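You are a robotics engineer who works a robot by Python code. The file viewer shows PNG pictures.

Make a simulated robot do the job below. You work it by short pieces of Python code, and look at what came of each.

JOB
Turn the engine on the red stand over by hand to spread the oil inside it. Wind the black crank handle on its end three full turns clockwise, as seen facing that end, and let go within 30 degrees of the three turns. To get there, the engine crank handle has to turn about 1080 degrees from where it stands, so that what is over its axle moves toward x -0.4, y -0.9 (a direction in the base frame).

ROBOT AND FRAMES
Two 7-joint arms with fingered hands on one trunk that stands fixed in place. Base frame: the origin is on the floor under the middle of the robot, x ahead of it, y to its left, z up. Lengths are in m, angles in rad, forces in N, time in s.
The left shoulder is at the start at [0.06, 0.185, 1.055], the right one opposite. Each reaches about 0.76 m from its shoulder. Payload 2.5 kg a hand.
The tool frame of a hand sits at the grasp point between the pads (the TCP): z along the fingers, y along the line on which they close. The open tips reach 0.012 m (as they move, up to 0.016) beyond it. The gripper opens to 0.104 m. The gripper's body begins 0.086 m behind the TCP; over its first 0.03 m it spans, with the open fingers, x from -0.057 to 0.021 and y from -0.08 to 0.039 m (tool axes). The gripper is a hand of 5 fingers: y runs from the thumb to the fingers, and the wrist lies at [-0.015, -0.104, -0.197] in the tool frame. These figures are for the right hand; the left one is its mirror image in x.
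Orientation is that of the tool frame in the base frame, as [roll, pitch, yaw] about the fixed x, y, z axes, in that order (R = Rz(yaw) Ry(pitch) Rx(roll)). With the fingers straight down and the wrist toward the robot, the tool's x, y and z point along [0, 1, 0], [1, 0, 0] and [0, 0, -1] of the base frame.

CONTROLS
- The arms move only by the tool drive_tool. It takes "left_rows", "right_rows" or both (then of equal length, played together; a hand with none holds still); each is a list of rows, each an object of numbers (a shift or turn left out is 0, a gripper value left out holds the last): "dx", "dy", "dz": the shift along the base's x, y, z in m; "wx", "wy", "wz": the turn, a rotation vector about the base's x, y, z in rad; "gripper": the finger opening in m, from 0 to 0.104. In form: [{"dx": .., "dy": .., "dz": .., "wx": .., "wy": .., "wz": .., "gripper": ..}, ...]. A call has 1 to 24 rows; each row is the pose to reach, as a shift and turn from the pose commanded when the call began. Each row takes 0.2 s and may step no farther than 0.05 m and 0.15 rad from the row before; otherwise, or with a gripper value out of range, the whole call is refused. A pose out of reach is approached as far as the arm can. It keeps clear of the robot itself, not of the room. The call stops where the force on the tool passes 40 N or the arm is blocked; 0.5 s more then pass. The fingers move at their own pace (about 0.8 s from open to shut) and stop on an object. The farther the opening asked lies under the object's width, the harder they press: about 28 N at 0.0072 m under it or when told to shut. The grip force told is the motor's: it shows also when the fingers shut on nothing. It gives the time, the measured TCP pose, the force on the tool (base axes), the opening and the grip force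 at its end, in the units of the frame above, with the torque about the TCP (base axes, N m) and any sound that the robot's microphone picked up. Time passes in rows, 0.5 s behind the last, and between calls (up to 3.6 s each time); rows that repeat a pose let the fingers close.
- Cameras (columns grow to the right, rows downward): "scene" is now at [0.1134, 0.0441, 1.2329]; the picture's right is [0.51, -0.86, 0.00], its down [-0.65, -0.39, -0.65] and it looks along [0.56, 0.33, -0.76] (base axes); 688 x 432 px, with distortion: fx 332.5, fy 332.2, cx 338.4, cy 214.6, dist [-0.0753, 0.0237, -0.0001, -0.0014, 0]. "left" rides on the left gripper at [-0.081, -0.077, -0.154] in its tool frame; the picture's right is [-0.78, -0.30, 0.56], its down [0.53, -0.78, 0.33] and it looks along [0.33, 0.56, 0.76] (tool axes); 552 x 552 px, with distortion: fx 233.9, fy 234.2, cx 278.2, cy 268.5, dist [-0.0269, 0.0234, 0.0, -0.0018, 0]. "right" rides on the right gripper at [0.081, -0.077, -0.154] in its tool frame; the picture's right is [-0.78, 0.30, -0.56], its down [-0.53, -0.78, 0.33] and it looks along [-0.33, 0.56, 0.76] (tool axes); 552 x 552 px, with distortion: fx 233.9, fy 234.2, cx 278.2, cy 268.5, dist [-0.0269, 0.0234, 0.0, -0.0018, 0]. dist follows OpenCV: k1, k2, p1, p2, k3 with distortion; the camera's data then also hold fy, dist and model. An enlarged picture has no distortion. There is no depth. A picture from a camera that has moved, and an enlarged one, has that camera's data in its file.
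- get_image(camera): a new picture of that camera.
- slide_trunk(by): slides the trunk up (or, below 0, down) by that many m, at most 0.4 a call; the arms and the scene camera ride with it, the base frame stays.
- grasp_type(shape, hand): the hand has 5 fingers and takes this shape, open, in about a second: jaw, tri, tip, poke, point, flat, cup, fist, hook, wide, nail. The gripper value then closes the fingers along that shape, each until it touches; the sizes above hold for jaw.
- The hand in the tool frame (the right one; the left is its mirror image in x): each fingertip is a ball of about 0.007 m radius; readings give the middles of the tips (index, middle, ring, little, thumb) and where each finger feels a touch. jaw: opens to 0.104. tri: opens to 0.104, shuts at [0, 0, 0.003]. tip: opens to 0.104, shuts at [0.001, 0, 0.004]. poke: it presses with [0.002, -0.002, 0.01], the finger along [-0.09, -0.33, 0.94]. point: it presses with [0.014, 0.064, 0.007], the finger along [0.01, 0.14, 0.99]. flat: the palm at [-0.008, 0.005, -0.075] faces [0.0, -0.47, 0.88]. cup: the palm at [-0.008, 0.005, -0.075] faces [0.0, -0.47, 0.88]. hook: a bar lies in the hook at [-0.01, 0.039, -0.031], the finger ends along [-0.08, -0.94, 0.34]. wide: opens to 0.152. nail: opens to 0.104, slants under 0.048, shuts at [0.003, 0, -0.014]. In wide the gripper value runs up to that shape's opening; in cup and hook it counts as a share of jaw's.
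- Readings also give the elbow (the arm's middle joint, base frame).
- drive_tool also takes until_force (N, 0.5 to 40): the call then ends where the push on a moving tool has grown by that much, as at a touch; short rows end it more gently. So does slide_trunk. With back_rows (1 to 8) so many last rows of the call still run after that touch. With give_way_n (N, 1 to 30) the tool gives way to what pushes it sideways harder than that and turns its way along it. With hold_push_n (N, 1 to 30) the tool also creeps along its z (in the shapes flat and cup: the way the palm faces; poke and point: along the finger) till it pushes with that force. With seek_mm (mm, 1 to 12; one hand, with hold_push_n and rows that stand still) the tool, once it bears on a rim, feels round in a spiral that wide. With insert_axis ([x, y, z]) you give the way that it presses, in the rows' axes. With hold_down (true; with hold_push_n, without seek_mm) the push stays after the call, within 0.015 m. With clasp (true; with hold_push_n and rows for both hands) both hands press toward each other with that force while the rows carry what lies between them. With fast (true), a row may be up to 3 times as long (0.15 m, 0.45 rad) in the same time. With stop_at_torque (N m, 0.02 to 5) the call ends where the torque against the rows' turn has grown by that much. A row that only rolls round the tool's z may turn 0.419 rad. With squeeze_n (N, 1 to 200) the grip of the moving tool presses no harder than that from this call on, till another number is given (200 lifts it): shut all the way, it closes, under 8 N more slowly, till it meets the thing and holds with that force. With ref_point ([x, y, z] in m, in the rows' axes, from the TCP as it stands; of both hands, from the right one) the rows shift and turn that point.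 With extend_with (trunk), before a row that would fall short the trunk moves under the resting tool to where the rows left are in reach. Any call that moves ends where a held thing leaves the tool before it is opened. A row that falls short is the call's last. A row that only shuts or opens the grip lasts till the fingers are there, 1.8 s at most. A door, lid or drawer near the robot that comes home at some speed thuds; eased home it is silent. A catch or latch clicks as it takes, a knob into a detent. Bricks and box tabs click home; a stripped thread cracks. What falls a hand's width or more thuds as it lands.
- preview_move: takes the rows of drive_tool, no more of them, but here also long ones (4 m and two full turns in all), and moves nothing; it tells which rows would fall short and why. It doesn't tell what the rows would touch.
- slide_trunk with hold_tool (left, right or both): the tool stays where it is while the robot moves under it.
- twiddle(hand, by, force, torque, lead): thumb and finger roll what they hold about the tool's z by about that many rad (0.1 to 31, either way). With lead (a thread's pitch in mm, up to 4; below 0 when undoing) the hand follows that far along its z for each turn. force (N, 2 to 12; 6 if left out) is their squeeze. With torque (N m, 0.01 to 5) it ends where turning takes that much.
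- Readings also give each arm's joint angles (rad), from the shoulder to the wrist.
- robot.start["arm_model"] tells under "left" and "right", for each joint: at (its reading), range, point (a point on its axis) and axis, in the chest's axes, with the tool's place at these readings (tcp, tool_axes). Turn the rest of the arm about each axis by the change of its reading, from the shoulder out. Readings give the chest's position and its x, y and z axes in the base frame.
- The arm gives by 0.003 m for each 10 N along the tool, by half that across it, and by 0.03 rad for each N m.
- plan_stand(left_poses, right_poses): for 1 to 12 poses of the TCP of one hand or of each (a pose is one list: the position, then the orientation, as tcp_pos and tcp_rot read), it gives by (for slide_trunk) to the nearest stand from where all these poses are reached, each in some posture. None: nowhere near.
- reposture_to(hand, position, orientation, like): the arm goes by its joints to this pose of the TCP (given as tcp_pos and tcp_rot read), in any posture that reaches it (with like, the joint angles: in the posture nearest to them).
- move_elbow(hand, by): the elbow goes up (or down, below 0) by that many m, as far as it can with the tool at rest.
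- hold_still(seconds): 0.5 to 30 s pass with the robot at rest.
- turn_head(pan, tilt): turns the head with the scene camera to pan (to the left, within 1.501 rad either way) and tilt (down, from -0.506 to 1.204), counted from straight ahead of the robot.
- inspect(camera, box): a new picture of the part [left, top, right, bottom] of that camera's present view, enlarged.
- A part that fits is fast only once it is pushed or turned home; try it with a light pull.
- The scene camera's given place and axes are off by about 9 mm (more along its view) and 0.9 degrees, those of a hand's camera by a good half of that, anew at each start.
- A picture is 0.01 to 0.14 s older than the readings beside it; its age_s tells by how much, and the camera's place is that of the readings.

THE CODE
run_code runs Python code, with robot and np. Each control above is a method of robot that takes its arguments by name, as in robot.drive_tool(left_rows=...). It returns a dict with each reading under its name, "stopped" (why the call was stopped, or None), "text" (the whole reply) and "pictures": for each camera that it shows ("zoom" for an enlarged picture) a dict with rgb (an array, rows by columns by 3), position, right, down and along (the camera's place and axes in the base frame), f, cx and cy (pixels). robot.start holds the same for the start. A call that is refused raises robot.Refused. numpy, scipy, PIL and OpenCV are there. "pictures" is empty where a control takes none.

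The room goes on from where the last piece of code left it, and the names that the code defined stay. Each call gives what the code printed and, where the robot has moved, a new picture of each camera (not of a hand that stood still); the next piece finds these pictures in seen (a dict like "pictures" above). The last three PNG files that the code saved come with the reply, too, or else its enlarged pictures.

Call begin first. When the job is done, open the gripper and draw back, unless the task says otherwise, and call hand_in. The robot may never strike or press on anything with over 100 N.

Request:
begin()

```text
The code runs in /workdir/runs/start0.
clock: 0.0
left_tcp_pos: [0.3487, 0.3615, 0.9605]
left_tcp_rot: [3.14, 0.0, 1.57]
left_wrist_force: [-0.5, 0.1, 0.3]
left_wrist_torque: [-0.02, 0.0, -0.02]
left_grip_width: 0.1036
left_grasp_force: 0.0
left_shape: jaw
left_fingertips: [[-0.0062, 0.058, 0.0025], [0.0115, 0.0589, 0.0044], [0.0279, 0.0604, 0.0], [0.0426, 0.057, -0.0195], [0.0007, -0.0593, 0.0018]]
left_joint angles: [-0.29, 1.288, 0.929, 2.162, 1.419, -1.642, 0.358]
left_elbow: [0.052, 0.4497, 0.9933]
right_tcp_pos: [0.4345, 0.0809, 0.9402]
right_tcp_rot: [3.14, 0.001, 1.57]
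right_wrist_force: [0.4, -0.7, 0.0]
right_wrist_torque: [-0.02, -0.05, 0.05]
right_grip_width: 0.1034
right_grasp_force: 0.1
right_shape: jaw
right_fingertips: [[0.0062, 0.0581, 0.0031], [-0.0108, 0.059, 0.003], [-0.0283, 0.0585, 0.0003], [-0.0433, 0.0571, -0.0194], [0.0003, -0.0596, 0.0024]]
right_joint angles: [1.852, 0.108, -1.56, 1.709, -1.934, 1.592, -1.546]
right_elbow: [0.3205, -0.1953, 1.129]
trunk travel left (down, up): [-0.45, 0.49]
chest position: [-0.0008, 0.0005, 1.0551]
chest axes: [[1.0, 0.0004, 0.0], [-0.0004, 1.0, 0.0], [0.0, 0.0, 1.0]]
head pan, tilt: [0.541, 0.866]
at 0 s; pictures: scene, right, left
```

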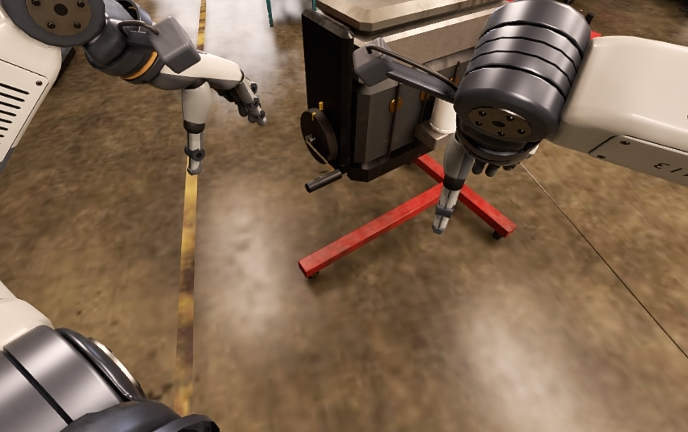

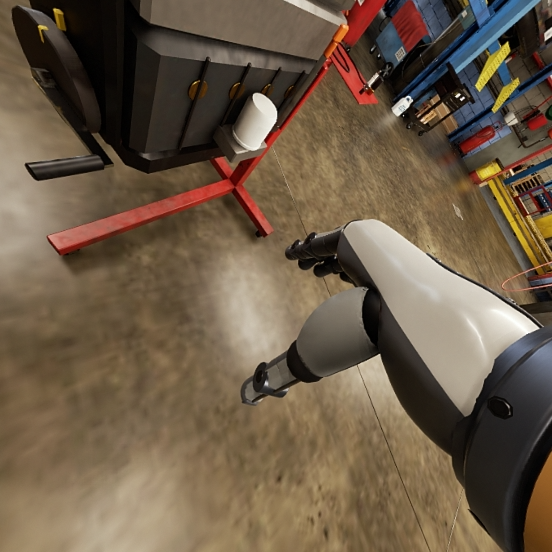

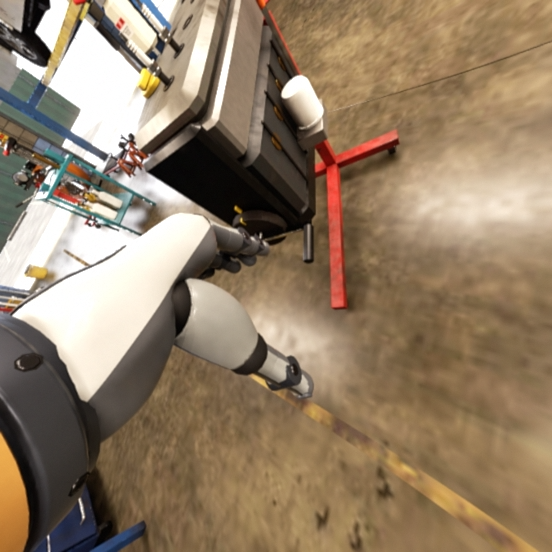

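```python
import numpy as np, json
from PIL import Image
print(robot.start.keys())
for k,v in robot.start['pictures'].items():
    print(k, {a:(b if a!='rgb' else b.shape) for a,b in v.items()})
print(json.dumps(robot.start['arm_model'],default=str))
z1=robot.inspect(camera='scene',box=[270,80,400,210])
z2=robot.inspect(camera='right',box=[0,0,200,200])
z3=robot.inspect(camera='left',box=[210,170,340,300])
for z in (z1,z2,z3):
    print({a:(b if a!='rgb' else b.shape) for a,b in z['pictures']['zoom'].items()})
```

```text
dict_keys(['stopped', 'text', 'clock', 'left_tcp_pos', 'left_tcp_rot', 'left_wrist_force', 'left_wrist_torque', 'left_grip_width', 'left_grasp_force', 'left_shape', 'left_fingertips', 'left_joint angles', 'left_elbow', 'right_tcp_pos', 'right_tcp_rot', 'right_wrist_force', 'right_wrist_torque', 'right_grip_width', 'right_grasp_force', 'right_shape', 'right_fingertips', 'right_joint angles', 'right_elbow', 'trunk travel left (down, up)', 'chest position', 'chest axes', 'head pan, tilt', 'pictures', 'arm_model'])
scene {'position': array([0.1134, 0.0441, 1.2329]), 'right': array([ 0.5148, -0.8573,  0.    ]), 'down': array([-0.6533, -0.3923, -0.6475]), 'along': array([ 0.5551,  0.3333, -0.762 ]), 'f': 332.5, 'cx': 338.4, 'cy': 214.6, 'fy': 332.2, 'dist': array([-0.0753,  0.0237, -0.0001, -0.0014,  0.    ]), 'model': 'radial', 'age_s': 0.027, 'rgb': (432, 688, 3)}
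right {'position': array([0.359 , 0.1626, 1.092 ]), 'right': array([ 0.2959, -0.7776,  0.5549]), 'down': array([-0.7778, -0.5333, -0.3326]), 'along': array([ 0.5545, -0.3332, -0.7626]), 'f': 233.9, 'cx': 278.2, 'cy': 268.5, 'fy': 234.2, 'dist': array([-0.0269,  0.0234,  0.    , -0.0018,  0.    ]), 'model': 'radial', 'age_s': 0.037, 'rgb': (552, 552, 3)}
left {'position': array([0.2709, 0.2799, 1.1152]), 'right': array([-0.2967, -0.7757, -0.557 ]), 'down': array([-0.7767,  0.5354, -0.3319]), 'along': array([ 0.5556,  0.3341, -0.7613]), 'f': 233.9, 'cx': 278.2, 'cy': 268.5, 'fy': 234.2, 'dist': array([-0.0269,  0.0234,  0.    , -0.0018,  0.    ]), 'model': 'radial', 'age_s': 0.026, 'rgb': (552, 552, 3)}
{"left": {"at": [-0.28972, 1.28753, 0.92921, 2.16211, 1.41808, -1.64235, 0.35744], "range": [[-1.15192, 2.96706], [-0.40143, 2.56563], [-2.56563, 2.56563], [0.03491, 2.51327], [-2.86234, 2.86234], [-2.00713, 2.00713], [-3.00197, 3.00197]], "point": [[0.06, 0.1262, 0.0], [0.06, 0.185, 0.0], [0.0535, 0.2628, -0.0217], [0.0543, 0.4487, -0.061], [0.1203, 0.4381, -0.0076], [0.2446, 0.3763, 0.1019], [0.2777, 0.3763, 0.058]], "axis": [[0.0, -1.0, 0.0], [0.9583, 0.0, -0.2857], [0.0798, -0.9602, 0.2678], [0.6036, -0.1672, -0.7795], [-0.703, 0.3494, -0.6194], [-0.2798, -0.9366, -0.2108], [-0.6019, 0.0, 0.7986]], "slides": [false, false, false, false, false, false, false], "tcp": [0.3491, 0.3613, -0.0953], "tool_axes": [[0.0004, 1.0, 0.0002], [1.0, -0.0004, 0.0001], [0.0001, 0.0002, -1.0]]}, "right": {"at": [1.85127, 0.10804, -1.55998, 1.70833, -1.934, 1.59191, -1.54584], "range": [[-1.15192, 2.96706], [-0.40143, 2.56563], [-2.56563, 2.56563], [0.03491, 2.51327], [-2.86234, 2.86234], [-2.00713, 2.00713], [-3.00197, 3.00197]], "point": [[0.06, -0.1262, 0.0], [0.06, -0.185, 0.0], [0.1374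, -0.1937, 0.0223], [0.32, -0.1942, 0.0751], [0.3366, -0.1105, 0.0809], [0.331, 0.0662, 0.0813], [0.3641, 0.0662, 0.0373]], "axis": [[0.0, -1.0, 0.0], [0.2768, 0.0, -0.9609], [0.9553, -0.1078, 0.2752], [-0.2779, -0.0108, 0.9605], [-0.0313, 0.9995, 0.0022], [-0.7987, -0.0237, -0.6013], [0.6014, -0.0005, -0.7989]], "slides": [false, false, false, false, false, false, false], "tcp": [0.4354, 0.0812, -0.116], "tool_axes": [[0.0012, 1.0, 0.0003], [1.0, -0.0012, -0.0005], [-0.0005, 0.0003, -1.0]]}}
{'position': array([0.1134, 0.0441, 1.2329]), 'right': array([ 0.5148, -0.8573,  0.    ]), 'down': array([-0.6533, -0.3923, -0.6475]), 'along': array([ 0.5551,  0.3333, -0.762 ]), 'f': 1090.0, 'cx': 354.7, 'cy': 448.2, 'age_s': 0.027, 'rgb': (433, 688, 3)}
{'position': array([0.359 , 0.1626, 1.092 ]), 'right': array([ 0.2959, -0.7776,  0.5549]), 'down': array([-0.7778, -0.5333, -0.3326]), 'along': array([ 0.5545, -0.3332, -0.7626]), 'f': 651.2, 'cx': 763.9, 'cy': 739.7, 'age_s': 0.037, 'rgb': (552, 552, 3)}
{'position': array([0.2709, 0.2799, 1.1152]), 'right': array([-0.2967, -0.7757, -0.557 ]), 'down': array([-0.7767,  0.5354, -0.3319]), 'along': array([ 0.5556,  0.3341, -0.7613]), 'f': 988.2, 'cx': 288.7, 'cy': 418.4, 'age_s': 0.026, 'rgb': (552, 552, 3)}
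at 0 s; pictures: 002_zoom.png, 003_zoom.png, 004_zoom.png
```

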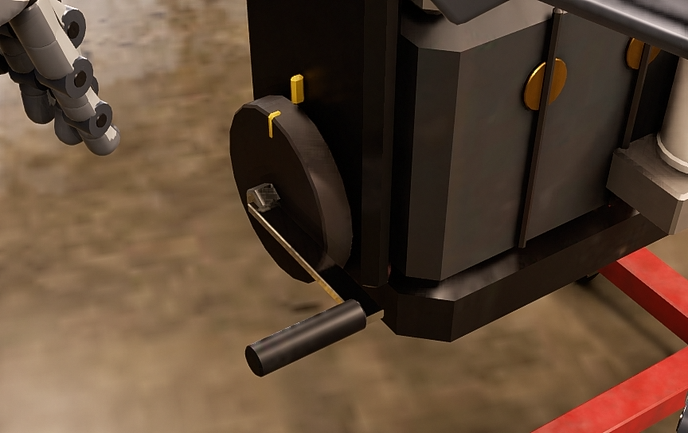

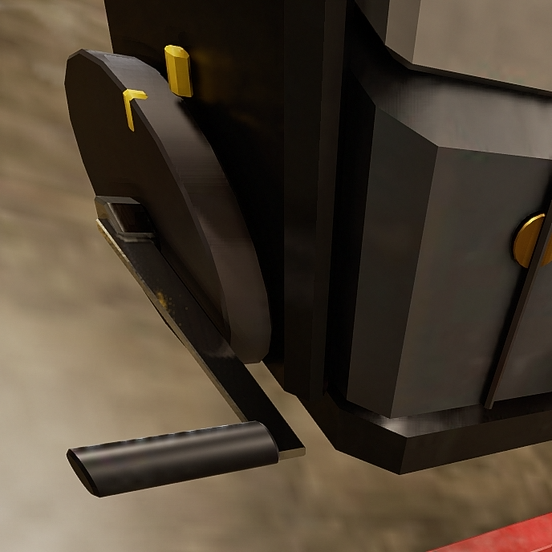

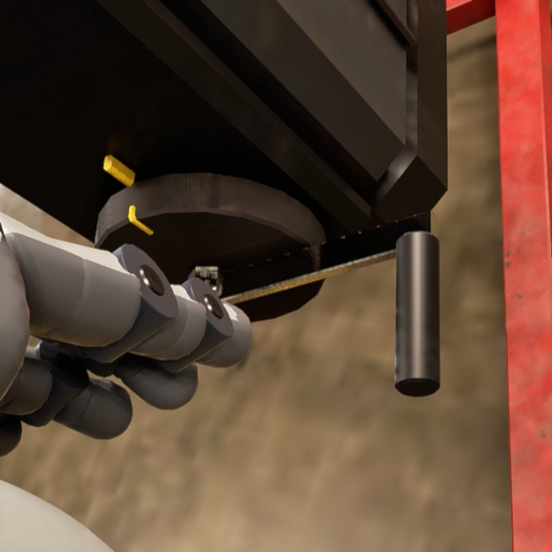

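```python
import cv2
def ray(c,uv):
    u,v=uv
    if 'dist' in c and c['dist'] is not None:
        K=np.array([[c['f'],0,c['cx']],[0,c.get('fy',c['f']),c['cy']],[0,0,1.]])
        x,y=cv2.undistortPoints(np.array([[[u,v]]],float),K,np.array(c['dist'],float))[0,0]
    else:
        x,y=(u-c['cx'])/c['f'],(v-c['cy'])/c['f']
    d=c['along']+x*c['right']+y*c['down']
    return np.array(c['position']),d/np.linalg.norm(d)
def tri(obs):
    A=np.zeros((3,3));b=np.zeros(3);rs=[]
    for c,uv in obs:
        o,d=ray(c,uv);M=np.eye(3)-np.outer(d,d);A+=M;b+=M@o;rs.append((o,M))
    p=np.linalg.solve(A,b)
    return p,[round(float(np.linalg.norm(M@(p-o))),4) for o,M in rs]
def proj(c,p):
    q=np.array(p)-c['position'];x,y,z=q@c['right'],q@c['down'],q@c['along']
    if 'dist' in c and c['dist'] is not None:
        K=np.array([[c['f'],0,c['cx']],[0,c.get('fy',c['f']),c['cy']],[0,0,1.]])
        return cv2.projectPoints(np.array([[x,y,z]]),np.zeros(3),np.zeros(3),K,np.array(c['dist'],float))[0][0,0]
    return np.array([c['cx']+c['f']*x/z,c['cy']+c['f']*y/z])
np.set_printoptions(precision=4,suppress=True)
Z=[z['pictures']['zoom'] for z in (z1,z2,z3)]
pts={'tip':[(254,360),(84,472),(417,387)],'base':[(358,313),(268,442),(417,238)],'hub':[(256,200),(110,215),(207,285)],'mark':[(271,117),(127,96),(132,219)],'ptr':[(297,78),(175,50),(110,162)]}
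P={}
for k,v in pts.items():
    P[k],r=tri(list(zip(Z,v)));print(k,P[k],r)
d=P['base']-P['tip'];print(d,np.linalg.norm(d),d/np.linalg.norm(d))
```

```text
tip [0.5502 0.3929 0.6852] [0.0053, 0.0047, 0.0032]
base [0.6289 0.3544 0.6875] [0.0063, 0.0052, 0.005]
hub [0.6759 0.4737 0.7136] [0.006, 0.0035, 0.0037]
mark [0.7059 0.4788 0.7655] [0.0047, 0.0031, 0.0025]
ptr [0.7249 0.4665 0.792 ] [0.0047, 0.0032, 0.0019]
[ 0.0787 -0.0385  0.0023] 0.08764402806451546 [ 0.8979 -0.4393  0.0265]
at 0 s; pictures: none, as the robot has not moved
```

```python
from scipy.spatial.transform import Rotation as Rot
from scipy.optimize import least_squares
AM=robot.start['arm_model']
def fk(q,side='left',full=False):
    m=AM[side];R=np.eye(3);t=np.zeros(3);pts=[]
    for i in range(7):
        ax=np.array(m['axis'][i]);ax=ax/np.linalg.norm(ax);p=np.array(m['point'][i])
        pts.append(R@p+t)
        Ri=Rot.from_rotvec(ax*(q[i]-m['at'][i])).as_matrix()
        t=R@(p-Ri@p)+t;R=R@Ri
    T=R@np.array(m['tcp'])+t;Rt=R@np.array(m['tool_axes']).T
    return (T,Rt,pts) if full else (T,Rt)
def rpy2R(r): return Rot.from_euler('xyz',r).as_matrix()
def R2rpy(R): return Rot.from_matrix(R).as_euler('xyz')
def show(r,side='left'):
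    print('t',r['clock'],'stop',r['stopped'],'| pos',r[side+'_tcp_pos'],'rot',r[side+'_tcp_rot'],'F',r[side+'_wrist_force'],'T',r[side+'_wrist_torque'],'w',r[side+'_grip_width'],r[side+'_grasp_force'],'q',r[side+'_joint angles'],'chest',r['chest position'])
r=robot.slide_trunk(by=-0.15)
print(r['text'])
r=robot.turn_head(pan=0.62,tilt=0.55)
```

```text
clock: 2.4
left_tcp_pos: [0.3485, 0.3618, 0.8101]
left_tcp_rot: [3.14, 0.0, 1.57]
left_wrist_force: [0.1, -0.5, -0.3]
left_wrist_torque: [0.01, 0.02, 0.0]
left_grip_width: 0.1036
left_grasp_force: 0.1
left_shape: jaw
left_fingertips: [[-0.0062, 0.058, 0.0025], [0.0115, 0.0589, 0.0044], [0.0279, 0.0604, 0.0], [0.0426, 0.057, -0.0195], [0.0007, -0.0593, 0.0018]]
left_joint angles: [-0.295, 1.293, 0.937, 2.161, 1.422, -1.642, 0.36]
left_elbow: [0.0536, 0.4491, 0.8454]
right_tcp_pos: [0.4355, 0.0819, 0.7888]
right_tcp_rot: [3.14, 0.001, 1.57]
right_wrist_force: [0.4, 0.8, 0.3]
right_wrist_torque: [-0.03, 0.02, 0.03]
right_grip_width: 0.1034
right_grasp_force: 0.1
right_shape: jaw
right_fingertips: [[0.0062, 0.0581, 0.0031], [-0.0108, 0.059, 0.003], [-0.0283, 0.0585, 0.0003], [-0.0433, 0.0571, -0.0194], [0.0003, -0.0596, 0.0024]]
right_joint angles: [1.859, 0.108, -1.562, 1.707, -1.927, 1.588, -1.546]
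right_elbow: [0.3197, -0.1957, 0.9809]
trunk travel left (down, up): [-0.3, 0.64]
chest position: [-0.0002, 0.0001, 0.9041]
chest axes: [[1.0, 0.0, -0.0001], [0.0, 1.0, -0.0001], [0.0001, 0.0001, 1.0]]
head pan, tilt: [0.541, 0.866]
at 4 s; pictures: scene, right, left
```

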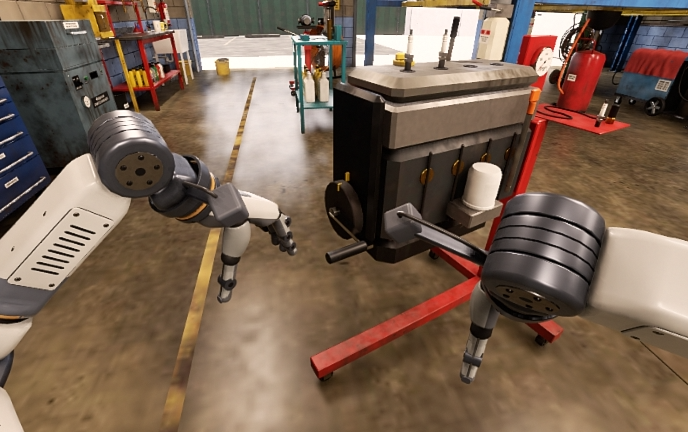

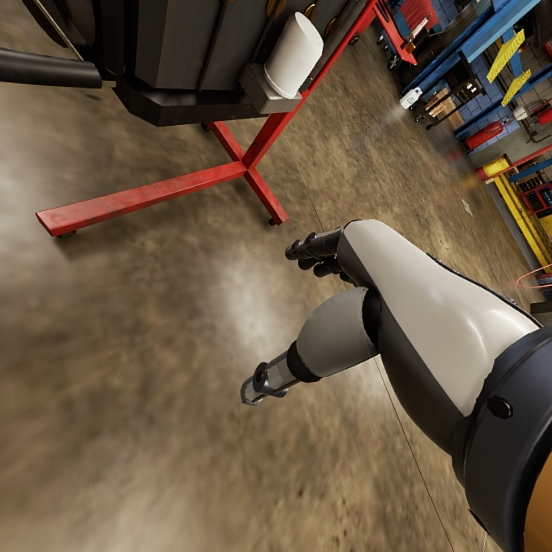

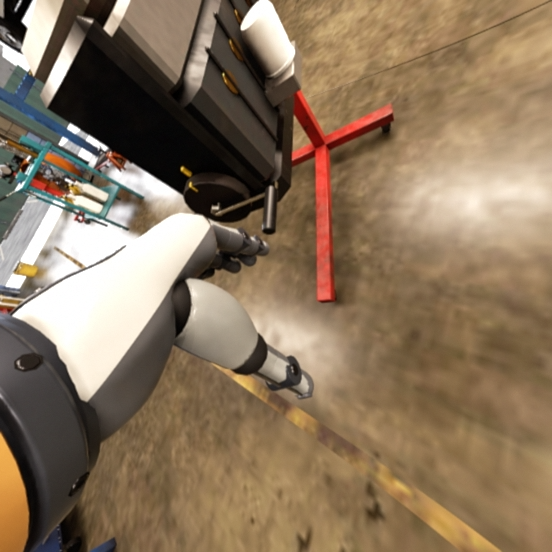

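```python
def zoom(cam,box):
    return robot.inspect(camera=cam,box=box)['pictures']['zoom']
def zoom_at(cam,p,half):
    c=robot.get_image(camera=cam)['pictures'][cam]
    u,v=proj(c,p);H,W=c['rgb'].shape[:2]
    u=min(max(u,half),W-half);v=min(max(v,half),H-half)
    return zoom(cam,[int(u-half),int(v-half),int(u+half),int(v+half)])
Zb=[zoom('scene',[305,165,405,275]),zoom('left',[175,145,295,265])]
for z in Zb: print({k:proj(z,p).round() for k,p in P.items()})
```

```text
{'tip': array([232., 348.]), 'base': array([374., 297.]), 'hub': array([250., 160.]), 'mark': array([272.,  64.]), 'ptr': array([307.,  18.])}
{'tip': array([437., 402.]), 'base': array([453., 210.]), 'hub': array([186., 286.]), 'mark': array([ 76., 185.]), 'ptr': array([ 38., 101.])}
at 4 s; pictures: 008_zoom.png, 009_zoom.png
```

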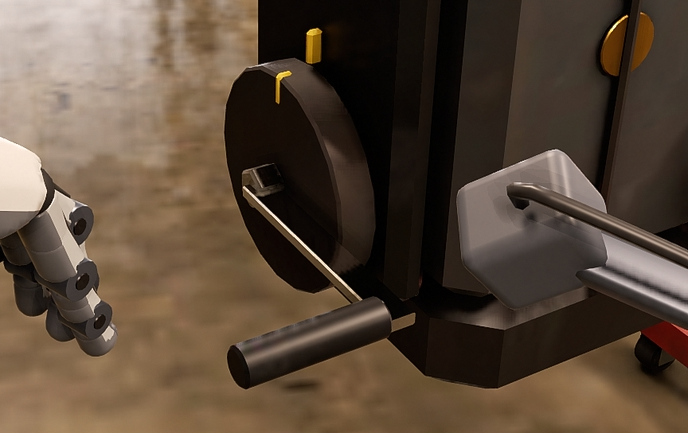

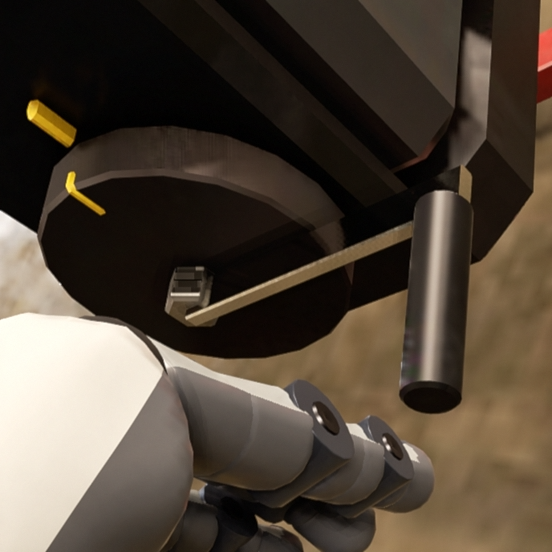

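```python
obs={'tip':[(Z[0],(254,360)),(Z[1],(84,472)),(Z[2],(417,387)),(Zb[0],(238,367)),(Zb[1],(431,397))],
'base':[(Z[0],(358,313)),(Z[1],(268,442)),(Z[2],(417,238)),(Zb[0],(381,317)),(Zb[1],(443,203))],
'mark':[(Z[0],(271,117)),(Z[1],(127,96)),(Z[2],(132,219)),(Zb[0],(278,77)),(Zb[1],(70,187))]}
for k,v in obs.items(): print(k,*tri(v))
lo=np.array([x[0] for x in AM['left']['range']]);hi=np.array([x[1] for x in AM['left']['range']])
def ik(p,R,zc,q0,wrot=0.2):
    def f(q):
        T,Rt=fk(q)
        return np.r_[T+[0,0,zc]-p,wrot*Rot.from_matrix(Rt@R.T).as_rotvec(),1e-4*(q-q0)]
    s=least_squares(f,np.clip(q0,lo+0.031,hi-0.031),bounds=(lo+0.03,hi-0.03))
    e=f(s.x)
    return s.x,np.linalg.norm(e[:3]),np.linalg.norm(e[3:6])/wrot
a=np.array([0.9,-0.44,0]);a/=np.linalg.norm(a);up=np.array([0,0,1.]);rt=np.cross(a,up)
print(a,rt)
def Rhand(skew,phi):
    # skew: angle of tool z out of the crank plane toward a ; phi: pitch down about a
    z=-rt*np.cos(skew)+a*np.sin(skew);y=up;x=np.cross(y,z)
    return Rot.from_rotvec(-a*phi).as_matrix()@np.c_[x,y,z]
print(Rhand(0.5,0.4))
hub=P['hub'].copy();sh=np.array([0.06,0.185,0.72])
print('axial',(sh-hub)@a,'lateral',(sh-hub)@rt, 'tip axial',(P['tip']-hub)@a,'base axial',(P['base']-hub)@a,'lat',(P['base']-hub)@rt)
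T,Rt,pp=fk(AM['left']['at'],full=True);print([Rt.T@(p-T) for p in pp[4:]])
best=0
for q4 in np.linspace(0.035,0.8,16):
    q=np.array(AM['left']['at']);q[3]=q4;T,Rt,pp=fk(q,full=True);print(round(q4,2),round(np.linalg.norm(pp[5]-pp[1]),4),end='; ')
```

```text
tip [0.5552 0.3955 0.677 ] [0.0032, 0.007, 0.0035, 0.0075, 0.0052]
base [0.6342 0.3557 0.6809] [0.0044, 0.0074, 0.0052, 0.009, 0.0069]
mark [0.7119 0.4823 0.7599] [0.0035, 0.0047, 0.0028, 0.007, 0.0045]
[ 0.8984 -0.4392  0.    ] [-0.4392 -0.8984  0.    ]
[[-0.5945  0.171   0.7857]
 [ 0.7822  0.3498  0.5156]
 [-0.1867  0.9211 -0.3417]]
axial -0.426519394245547 lateral 0.529880661107796 tip axial -0.07747263557301054 base axial 0.01014063374167986 lat 0.12779299689803875
[array([ 0.0767, -0.2288, -0.0877]), array([ 0.015 , -0.1045, -0.1972]), array([ 0.015 , -0.0714, -0.1533])]
0.04 0.5306; 0.09 0.5312; 0.14 0.5315; 0.19 0.5314; 0.24 0.531; 0.29 0.5302; 0.34 0.5291; 0.39 0.5276; 0.44 0.5258; 0.49 0.5237; 0.55 0.5212; 0.6 0.5184; 0.65 0.5152; 0.7 0.5117; 0.75 0.5079; 0.8 0.5037;
at 4 s; pictures: none, as the robot has not moved
```

```python
last=robot.hold_still(seconds=0.5)
def pose(r,side='left'): return np.array(r[side+'_tcp_pos']),rpy2R(r[side+'_tcp_rot'])
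def mkrow(dp,w,g=None):
    d=dict(dx=float(dp[0]),dy=float(dp[1]),dz=float(dp[2]),wx=float(w[0]),wy=float(w[1]),wz=float(w[2]))
    if g is not None:d['gripper']=float(g)
    return d
def rows_to(p,R,side='left',step=0.035,astep=0.11,g=None):
    p0,R0=pose(last,side)
    dp=np.array(p)-p0;w=Rot.from_matrix(R@R0.T).as_rotvec()
    n=int(max(1,np.ceil(np.linalg.norm(dp)/step),np.ceil(np.linalg.norm(w)/astep)))
    return [mkrow(dp*i/n,w*i/n,g) for i in range(1,n+1)]
def goto(p,R,side='left',step=0.035,astep=0.11,g=None,**kw):
    global last
    for _ in range(4):
        rows=rows_to(p,R,side,step,astep,g)
        last=robot.drive_tool(**{side+'_rows':rows[:24]},**kw)
        if len(rows)<=24 or last['stopped']:break
    show(last,side);return last
Rd=rpy2R([np.pi,0,np.pi/2])
camL=np.array([-0.081,-0.077,-0.154])
def viewpose(c,yaw,pitchup):
    R=Rot.from_euler('z',yaw).as_matrix()@Rot.from_rotvec(np.array([0.515,-0.857,0])*pitchup).as_matrix()@Rd
    return np.array(c)-R@camL,R
for c,yw,pu in [((0.36,0.50,0.92),-0.45,0.0),((0.34,0.60,0.82),-0.8,0.25),((0.33,0.55,0.74),-0.6,0.45)]:
    p,R=viewpose(c,yw,pu)
    q,e1,e2=ik(p,R,0.904,np.array(last['left_joint angles']))
    print(p,(p-hub)@a,(p+R@[0,0.07,0]-hub)@a,q,e1,e2)
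p,R=viewpose((0.36,0.50,0.92),-0.45,0.0)
print(robot.preview_move(left_rows=rows_to(p,R))['text'])
```

```text
[0.4646 0.5394 0.766 ] -0.2187383948461881 -0.14873917434916056 [-1.1151  2.0471  0.7864  0.4798  2.5924 -1.3297 -1.213 ] 1.3371409758677257e-06 7.41445348742669e-06
[0.4853 0.5923 0.6974] -0.2232908311141871 -0.15925120284386393 [ 1.3355  1.0413 -0.4772  0.1506  1.5312 -1.4585 -1.809 ] 0.02955428471658737 0.16446753781531964
[0.4954 0.5701 0.6482] -0.20444775910314025 -0.1406947224606565 [ 1.0525  1.0085 -0.2567  0.1506  1.7557 -1.2953 -1.8864] 0.009117480236258156 0.049333660397713495
every row is in reach
left fingertips at the last pose, as now bent (base frame): [[0.514, 0.508, 0.762], [0.522, 0.523, 0.761], [0.53, 0.538, 0.765], [0.534, 0.553, 0.784], [0.411, 0.565, 0.763]]
at 4 s; pictures: scene
```

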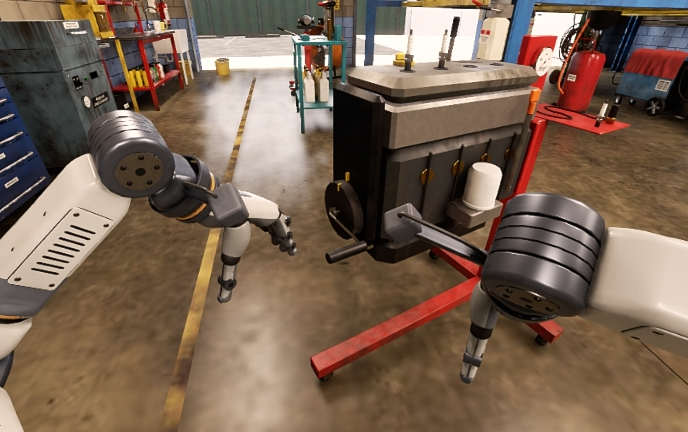

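```python
p,R=viewpose((0.35,0.49,0.92),-0.40,0.0)
goto(p,R)
Zc=[zoom_at('left',hub+rt*0.04,85)]
print({k:proj(Zc[0],p).round() for k,p in P.items()})
```

```text
t 5.8 stop None | pos [0.4536, 0.5344, 0.7655] rot [-3.14, 0.004, 1.171] F [0.4, -0.5, 0.0] T [0.04, -0.04, 0.0] w 0.1037 0.0 q [-0.894, 1.96, 0.606, 0.717, 2.538, -1.216, -1.1] chest [-0.0002, 0.0001, 0.9041]
{'tip': array([531., 303.]), 'base': array([454., 180.]), 'hub': array([213., 330.]), 'mark': array([ 98., 254.]), 'ptr': array([ 51., 182.])}
at 6 s; pictures: scene, left, 015_zoom.png
```

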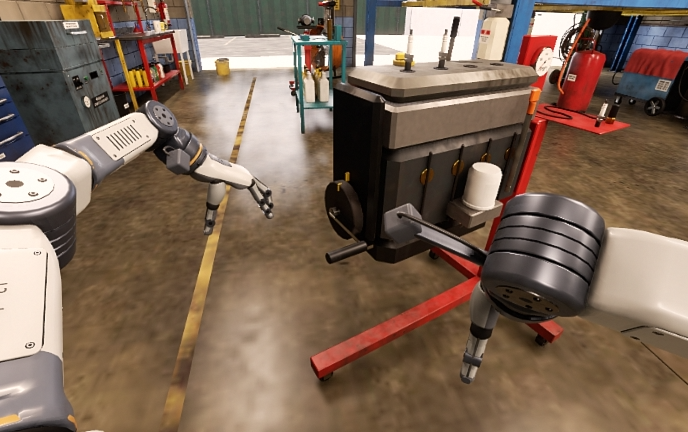

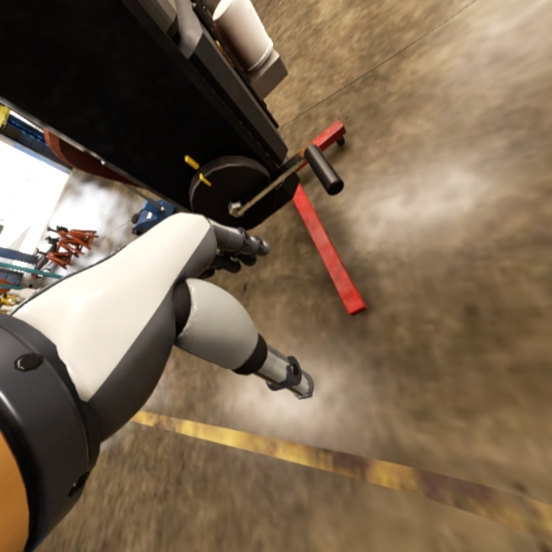

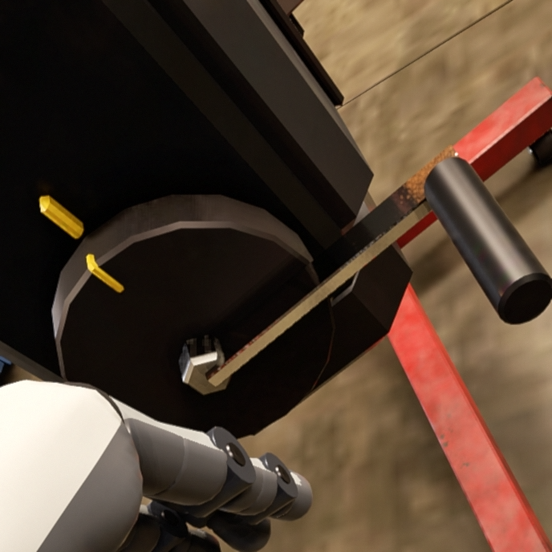

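```python
p,R=pose(last,'right')
goto(p+[-0.08,-0.22,0.04],R,side='right')
last=robot.slide_trunk(by=-0.10);show(last)
p,R=viewpose((0.34,0.53,0.80),-0.55,0.28)
print(p,(p+R@[0,0.07,0]-hub)@a)
print(robot.preview_move(left_rows=rows_to(p,R))['text'])
goto(p,R)
Zc.append(zoom_at('left',hub+rt*0.05-a*0.02,85))
Zc.append(zoom_at('scene',hub+rt*0.06-a*0.03,55))
for z in Zc[1:]:print({k:proj(z,p).round() for k,p in P.items()})
```

```text
t 7.7 stop None | pos [0.3552, -0.1396, 0.8271] rot [3.14, 0.0, 1.57] F [-0.4, -0.1, 0.2] T [-0.03, 0.0, 0.0] w 0.1039 0.1 q [1.946, 1.019, -1.363, 2.409, -1.682, 1.658, -1.772] chest [-0.0002, 0.0001, 0.9041]
t 9.5 stop None | pos [0.4532, 0.5365, 0.6663] rot [-3.14, 0.003, 1.174] F [0.0, 0.2, 0.0] T [0.0, 0.01, 0.01] w 0.1037 0.0 q [-0.887, 1.953, 0.606, 0.728, 2.527, -1.21, -1.093] chest [0.0, -0.0008, 0.8051]
[0.4863 0.5585 0.6818] -0.1399586544884076
left hand would fall short: row 3 (row 3: joint 1, 5 at its end (1 is at the shoulder); short by 0.006 m and 0.035 rad; another posture of the arm reaches the last pose; with extend_with the robot looks for a place from which the rows are in reach)
left fingertips at the last pose, as now bent (base frame): [[0.532, 0.522, 0.691], [0.542, 0.536, 0.693], [0.55, 0.55, 0.699], [0.55, 0.565, 0.719], [0.439, 0.589, 0.665]]
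t 10.6 stop None | pos [0.4835, 0.5549, 0.6786] rot [2.93, -0.129, 1.048] F [-0.2, -0.4, 0.0] T [0.0, 0.0, 0.01] w 0.1037 0.1 q [-1.182, 2.016, 0.812, 0.403, 2.834, -1.288, -1.494] chest [0.0001, -0.0008, 0.8051]
{'tip': array([525., 204.]), 'base': array([442., 142.]), 'hub': array([199., 357.]), 'mark': array([ 68., 291.]), 'ptr': array([ 17., 227.])}
{'tip': array([323., 345.]), 'base': array([476., 299.]), 'hub': array([343., 168.]), 'mark': array([366.,  65.]), 'ptr': array([403.,  14.])}
at 11 s; pictures: scene, right, left, 022_zoom.png, 024_zoom.png
```

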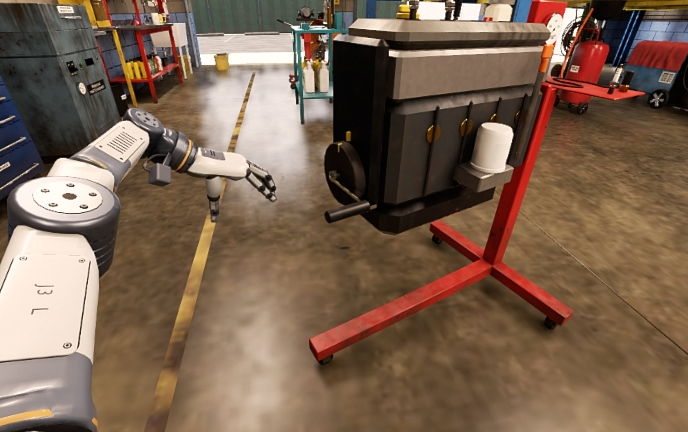

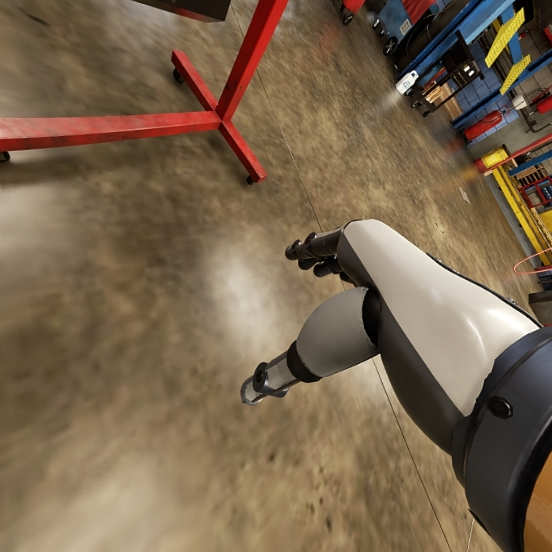

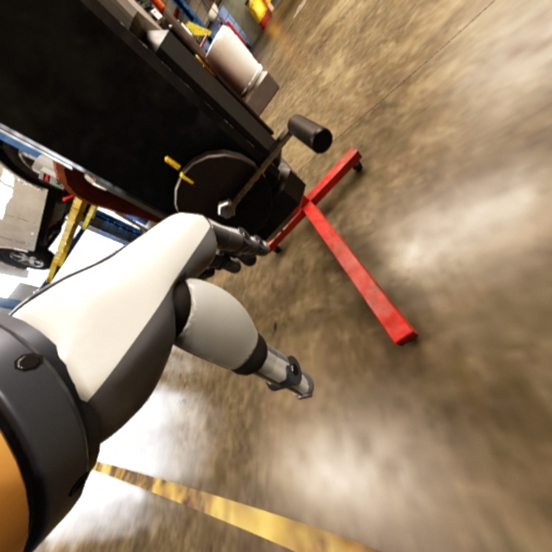

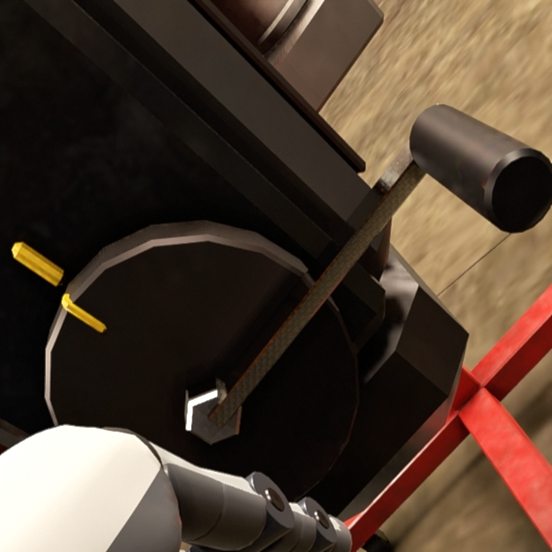

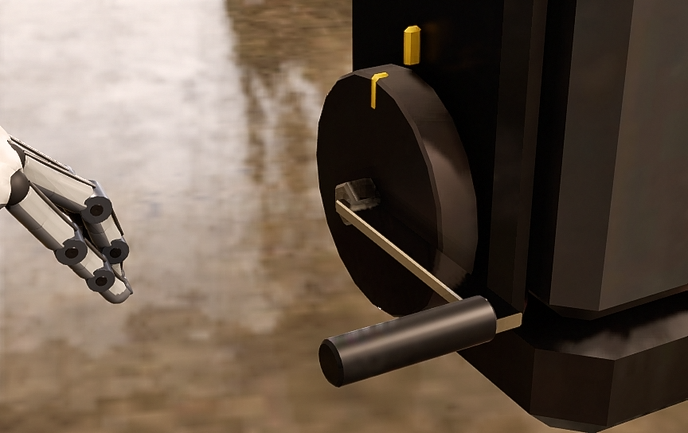

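```python
V=[Z[0],Z[1],Z[2],Zb[0],Zb[1],Zc[0],Zc[1],Zc[2]];VC=['scene','right','left','scene','left','left','left','scene']
O={'tip':[(254,360),(84,472),(417,387),(238,367),(431,397),(527,299),(524,197),(330,363)],
'root':[(250,206),(99,222),None,(246,192),(189,319),(213,381),(215,421),(339,206)],
'mark':[(271,136),(131,129),(151,233),(278,102),(103,212),(122,290),(104,329),(373,107)],
'base':[(358,313),(268,442),(417,238),(381,317),(443,203),(448,181),(438,141),(485,317)],
'ptr':[(297,77),(174,49),(109,161),(314,31),(35,107),(45,203),(19,250),(412,29)]}
SIG={'tip':1.5,'root':2,'mark':1.5,'base':3,'ptr':2}
names=list(O);cams=['scene','right','left']
def corr(c,e):
    B=np.c_[c['right'],c['down'],c['along']]
    B2=B@Rot.from_rotvec(e[3:]).as_matrix()
    d=dict(c);d['position']=c['position']+B@e[:3];d['right'],d['down'],d['along']=B2.T
    return d
def resid(x):
    E={c:x[6*i:6*i+6] for i,c in enumerate(cams)};out=[]
    for j,n in enumerate(names):
        p=x[18+3*j:21+3*j]
        for v,c,o in zip(V,VC,O[n]):
            if o is not None: out+=list((proj(corr(v,E[c]),p)-o)/SIG[n])
    for c in cams:
        s=1 if c=='scene' else 0.55
        out+=list(E[c][:3]/(np.array([.004,.004,.007])*s))+list(E[c][3:]/(0.009*s))
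    return np.array(out)
x0=np.r_[np.zeros(18),np.concatenate([tri([(v,o) for v,o in zip(V,O[n]) if o])[0] for n in names])]
s=least_squares(resid,x0);print(np.sqrt(np.mean(s.fun**2)),np.abs(s.fun).max())
cov=np.linalg.inv(s.jac.T@s.jac);sd=np.sqrt(np.diag(cov))
E={c:s.x[6*i:6*i+6] for i,c in enumerate(cams)};print(E)
Q={n:s.x[18+3*j:21+3*j] for j,n in enumerate(names)}
for j,n in enumerate(names):print(n,Q[n],sd[18+3*j:21+3*j])
d=Q['base']-Q['tip'];print('axis',d/np.linalg.norm(d),np.linalg.norm(d))
d=Q['base']-Q['root'];print('arm',d,np.linalg.norm(d),d@a,d@rt, np.degrees(np.arctan2(d[1],d[0])))
print(s.fun.round(1))
```

```text
0.7288664129353521 2.711103721179101
{'scene': array([-0.0037, -0.0083,  0.019 , -0.0031, -0.005 , -0.0045]), 'right': array([-0.    ,  0.0009,  0.0019, -0.0014,  0.0007, -0.0039]), 'left': array([ 0.0017,  0.0024,  0.0027, -0.0071, -0.0002,  0.0043])}
tip [0.5487 0.3958 0.6827] [0.0011 0.0016 0.0018]
root [0.6868 0.4956 0.6848] [0.0015 0.0017 0.0019]
mark [0.7089 0.4864 0.7402] [0.0013 0.0016 0.0017]
base [0.6289 0.3587 0.6834] [0.0014 0.0017 0.002 ]
ptr [0.7322 0.4762 0.7813] [0.0014 0.0017 0.0018]
axis [ 0.9072 -0.4206  0.0086] 0.08830897165518678
arm [-0.0579 -0.1369 -0.0013] 0.14864345399202994 0.008095389543333418 0.14841693369315953 -112.93139547386778
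[ 0.5  0.9  0.2  0.1 -0.7 -0.  -0.1  0.1  0.2 -0.1  0.8 -0.2 -0.4  0.4
 -0.3 -0.9  0.2  0.7 -0.2  1.  -0.5 -0.6  1.1 -0.2 -0.7 -1.5 -0.3  1.2
 -0.6 -0.8  0.4  0.7 -0.5 -0.7 -0.5  0.1 -0.1  0.4  0.7 -0.1  0.  -2.
  0.3  1.3 -0.2 -0.3  0.6 -0.2  0.4 -0.7 -0.2  0.8  0.4 -0.5  0.7  1.2
  0.2 -0.8  0.2  0.3  0.1 -0.7  0.1  0.5  0.4  0.4 -1.1  0.6  0.1  0.5
 -0.2  0.7 -0.1 -1.6 -0.2  0.7 -0.1 -0.1 -0.9 -2.1  2.7 -0.3 -0.6 -0.5
 -0.   0.4  0.5 -0.3  0.1 -0.8  0.8  1.1  0.7 -1.4 -0.   0.9]
at 11 s; pictures: none, as the robot has not moved
```

```python
a=np.array([0.915,-0.403,0]);a/=np.linalg.norm(a);rt=np.cross(a,up)
hub=Q['root'].copy();RAD=0.149;HL=0.088
def H(th,d=0.025,rad=None):
    # point on handle axis, d from the free end; th clockwise from 3 o'clock
    rad=RAD if rad is None else rad
    return hub-a*(HL-d)+rad*(np.cos(th)*rt-np.sin(th)*up)
print(H(0,0),Q['tip'],H(0,HL),Q['base'])
p,R=viewpose((0.22,0.47,0.86),-0.2,0.15)
print(p);goto(p,R)
for shp in ['flat','cup','point','wide','hook','jaw']:
    last=robot.grasp_type(shape=shp,hand='left')
    ft=np.array(last['left_fingertips']);print(shp,ft.tolist(),np.linalg.norm(ft-[0.015,-0.1045,-0.1972],axis=1))
    if shp in('flat','cup','hook'):
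        Image.fromarray(np.hstack([robot.get_image(camera='scene')['pictures']['scene']['rgb'][:,:400],robot.get_image(camera='left')['pictures']['left']['rgb'][60:492]])).save(f'shape_{shp}.png')
```

```text
[0.5462 0.3947 0.6848] [0.5487 0.3958 0.6827] [0.6267 0.3592 0.6848] [0.6289 0.3587 0.6834]
[0.3321 0.5414 0.7238]
t 12.2 stop None | pos [0.3309, 0.5443, 0.7246] rot [3.003, -0.079, 1.389] F [0.6, -0.7, 0.7] T [0.01, 0.0, -0.02] w 0.1037 0.1 q [-0.401, 1.255, 1.234, 1.463, 1.518, -1.618, -0.585] chest [-0.0004, -0.0011, 0.8038]
flat [[-0.0111, 0.0932, -0.021], [0.0114, 0.1016, -0.0154], [0.0317, 0.0935, -0.0204], [0.0538, 0.0722, -0.031], [-0.0477, 0.0523, -0.0451]] [0.2661 0.2748 0.266  0.2457 0.2273]
cup [[-0.0184, 0.0986, -0.0283], [0.01, 0.1101, -0.0239], [0.0371, 0.1007, -0.0281], [0.0627, 0.0759, -0.0388], [-0.0517, 0.0436, -0.0367]] [0.2663 0.2759 0.2668 0.2448 0.2283]
point [[-0.0136, 0.0669, -0.0022], [0.0108, -0.0079, -0.0517], [0.0253, -0.0109, -0.0564], [0.0401, -0.0111, -0.0599], [-0.0182, 0.0337, -0.0273]] [0.2612 0.1747 0.1694 0.1679 0.2215]
wide [[-0.0061, 0.0824, -0.0139], [0.011, 0.0762, -0.0091], [0.028, 0.075, -0.0121], [0.0454, 0.067, -0.0269], [-0.0011, -0.0792, -0.0099]] [0.2626 0.2609 0.2582 0.2436 0.1897]
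hook [[-0.0078, 0.0356, -0.0146], [0.01, 0.0386, -0.0096], [0.0285, 0.0346, -0.0153], [0.047, 0.0244, -0.0288], [-0.0492, 0.0486, -0.0424]] [0.2313 0.236  0.2294 0.2145 0.227 ]
jaw [[-0.0064, 0.0547, 0.004], [0.0111, 0.0564, 0.0034], [0.027, 0.0557, -0.0002], [0.0447, 0.0551, -0.0184], [-0.0064, -0.053, 0.0043]] [0.2575 0.2572 0.2542 0.2415 0.2091]
at 19 s; pictures: scene, left, shape_flat.png, shape_cup.png, shape_hook.png
```

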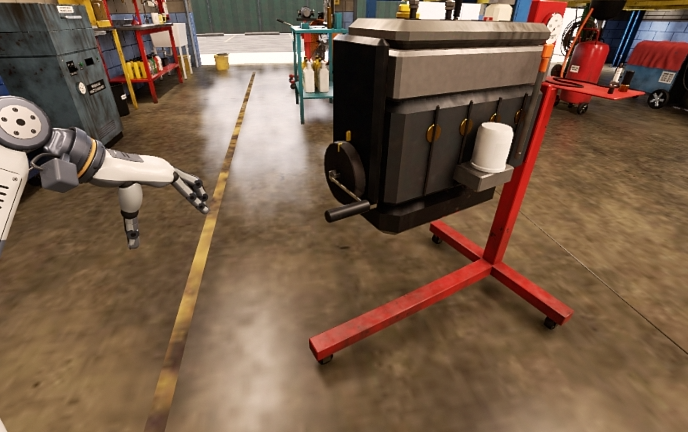

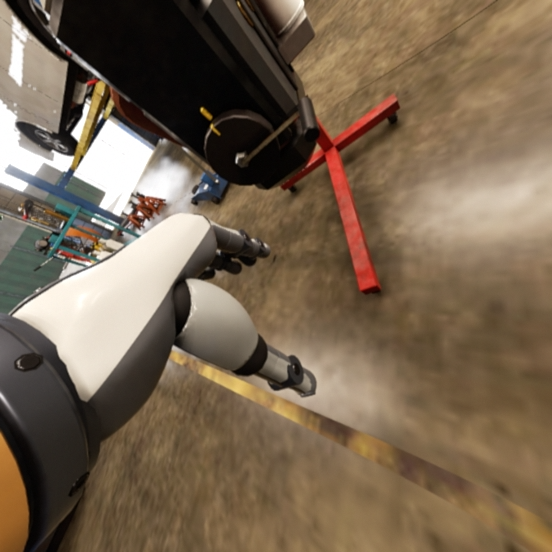

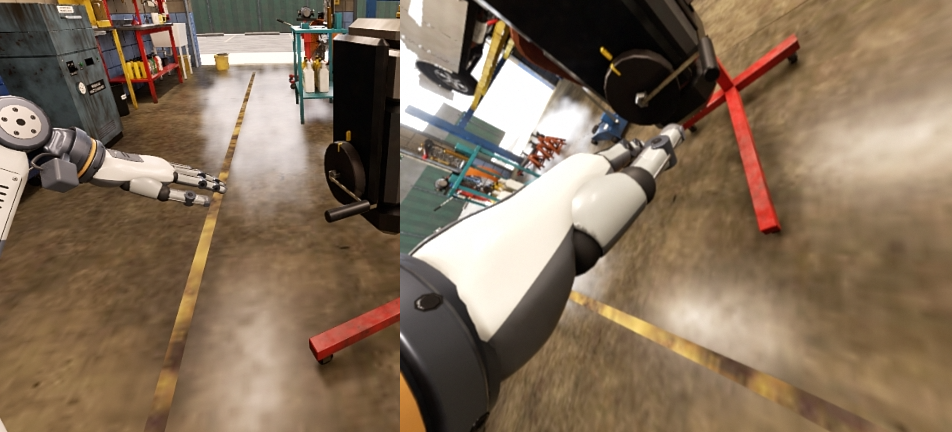

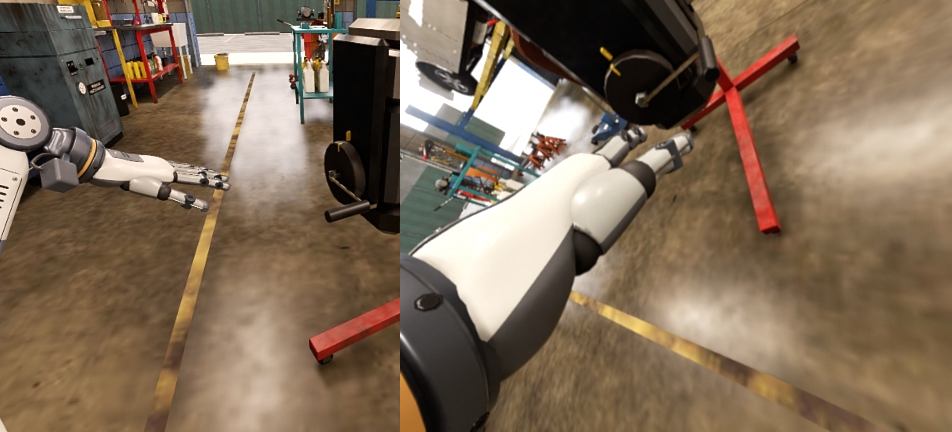

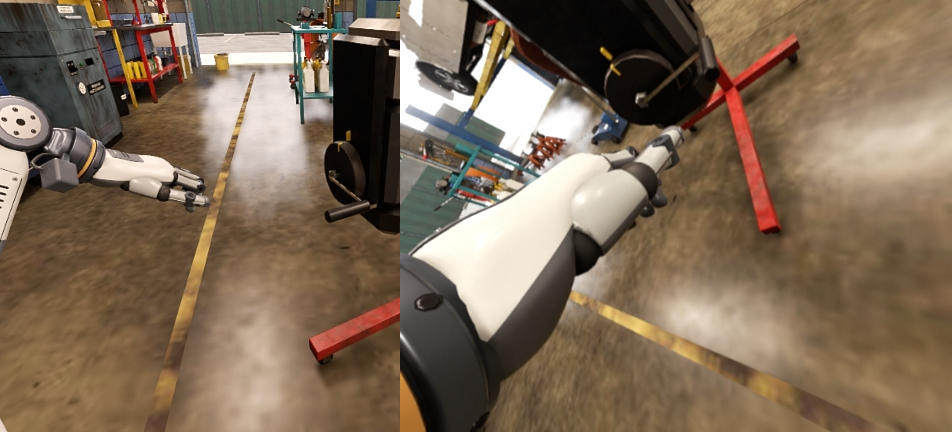

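```python
D=np.radians
def Rup(skew,phi):
    z=-rt*np.cos(skew)+a*np.sin(skew);y=-up;x=np.cross(y,z)
    return Rot.from_rotvec(a*phi).as_matrix()@np.c_[x,y,z]
ZC=0.71
rng=np.random.default_rng(0)
sols=[]
for i in range(30):
    q,e1,e2=ik(H(0),Rup(D(25),D(32)),ZC,rng.uniform(lo,hi))
    if e1<1e-3 and e2<0.01:
        T,Rt,pp=fk(q,full=True);sols.append((q,pp[3]+[0,0,ZC]))
for q,e in sorted(sols,key=lambda s:s[1][2]):print(q.round(2),e.round(3))
```

```text
[ 0.61 -0.02  0.14  1.79  2.31  1.08  0.23] [0.23  0.182 0.5  ]
[ 0.61 -0.06  0.17  1.79 -0.85 -1.06 -2.94] [0.231 0.173 0.501]
[ 0.62 -0.09  0.2   1.79 -0.86 -1.03 -2.97] [0.232 0.163 0.502]
[ 0.72 -0.37  0.47  1.79  2.19  0.79 -0.07] [0.241 0.095 0.53 ]
[ 0.73  0.63 -0.48  1.79 -0.44 -1.5  -2.34] [0.221 0.337 0.555]
[ 0.85  0.77 -0.71  1.79  2.83  1.57  0.96] [0.222 0.364 0.588]
[ 0.85  0.77 -0.71  1.79  2.83  1.57  0.96] [0.222 0.364 0.588]
[ 1.04  0.89 -1.    1.79 -0.17 -1.61 -2.  ] [0.224 0.384 0.627]
[ 1.19  0.93 -1.2   1.79 -0.08 -1.62 -1.9 ] [0.226 0.391 0.651]
[ 1.95  0.87 -2.2   1.79 -2.83  1.57  1.72] [0.238 0.381 0.767]
[ 1.95  0.87 -2.2   1.79 -2.83  1.57  1.72] [0.238 0.381 0.767]
[-1.09  2.33  0.78  1.79 -2.76  1.54  1.81] [0.241 0.371 0.788]
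[-0.96  2.45  0.57  1.79 -2.65  1.47  1.95] [0.246 0.349 0.819]
[-0.91  2.53  0.46  1.79  0.55 -1.42 -1.11] [0.249 0.333 0.835]
[-0.91  2.53  0.46  1.79 -2.59  1.42  2.03] [0.249 0.333 0.835]
[-0.9   2.53  0.45  1.79 -2.58  1.42  2.04] [0.249 0.332 0.836]
at 19 s; pictures: none, as the robot has not moved
```

```python
WR=np.array([0.015,-0.1045,-0.1972]);TIPF=np.array([0.0114,0.1016,-0.0154])
def SH(zc): return np.array([0.06,0.185,zc])
q=np.array([0.61,0.1,0.0,1.79,2.35,1.1,0.3])
for sgn in (1,-1):
    q=np.array([0.61,0.1,0.0,1.79,2.35,1.1,0.3])
    for t in range(0,136,15):
        th=D(t*sgn);R=Rup(D(27),D(32-10*sgn*t/130))
        q,e1,e2=ik(H(th,0.025),R,0.69,q)
        print(t*sgn,q.round(2),round(e1,4),round(e2,3),np.linalg.norm(H(th,0.025)-R@(-WR)-SH(0.69)).round(3))
for t in (120,130,140,150,160,170,180): print(t,[np.linalg.norm(H(D(t),d)-SH(0.685)).round(3) for d in (0.01,0.015,0.025)])
```

```text
0 [0.64 0.1  0.05 1.82 2.43 1.21 0.22] 0.0 0.0 0.357
15 [0.56 0.1  0.07 1.79 2.41 1.14 0.3 ] 0.0 0.0 0.362
30 [0.51 0.11 0.1  1.72 2.41 1.05 0.37] 0.0 0.0 0.375
45 [0.49 0.14 0.14 1.62 2.43 0.96 0.43] 0.0 0.0 0.395
60 [0.52 0.19 0.17 1.48 2.46 0.86 0.48] 0.0 0.0 0.418
75 [0.58 0.25 0.2  1.31 2.5  0.77 0.51] 0.0 0.0 0.444
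90 [0.67 0.31 0.22 1.12 2.53 0.67 0.5 ] 0.0 0.0 0.471
105 [0.81 0.38 0.22 0.89 2.56 0.58 0.49] 0.0 0.0 0.496
120 [1.01 0.45 0.2  0.58 2.55 0.46 0.49] 0.0 0.0 0.519
135 [1.31 0.52 0.2  0.15 2.36 0.31 0.58] 0.007 0.01 0.539
0 [0.64 0.1  0.05 1.82 2.43 1.21 0.22] 0.0 0.0 0.357
-15 [0.74 0.12 0.05 1.8  2.45 1.25 0.15] 0.0 0.0 0.36
-30 [0.85 0.16 0.07 1.75 2.5  1.26 0.1 ] 0.0 0.0 0.371
-45 [0.96 0.21 0.09 1.65 2.55 1.23 0.06] 0.0 0.0 0.389
-60 [1.05 0.26 0.11 1.52 2.59 1.17 0.04] 0.0 0.0 0.412
-75 [1.14 0.32 0.12 1.36 2.63 1.06 0.03] 0.0 0.0 0.438
-90 [1.21 0.38 0.13 1.16 2.66 0.92 0.04] 0.0 0.0 0.465
-105 [1.3  0.43 0.14 0.93 2.64 0.74 0.06] 0.0 0.0 0.492
-120 [1.4  0.48 0.12 0.63 2.55 0.53 0.17] 0.0 0.0 0.516
-135 [1.6  0.54 0.01 0.15 2.1  0.27 0.68] 0.0061 0.009 0.538
120 [np.float64(0.726), np.float64(0.729), np.float64(0.734)]
130 [np.float64(0.742), np.float64(0.744), np.float64(0.75)]
140 [np.float64(0.755), np.float64(0.758), np.float64(0.763)]
150 [np.float64(0.766), np.float64(0.768), np.float64(0.773)]
160 [np.float64(0.773), np.float64(0.776), np.float64(0.781)]
170 [np.float64(0.778), np.float64(0.78), np.float64(0.785)]
180 [np.float64(0.78), np.float64(0.782), np.float64(0.787)]
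at 19 s; pictures: none, as the robot has not moved
```

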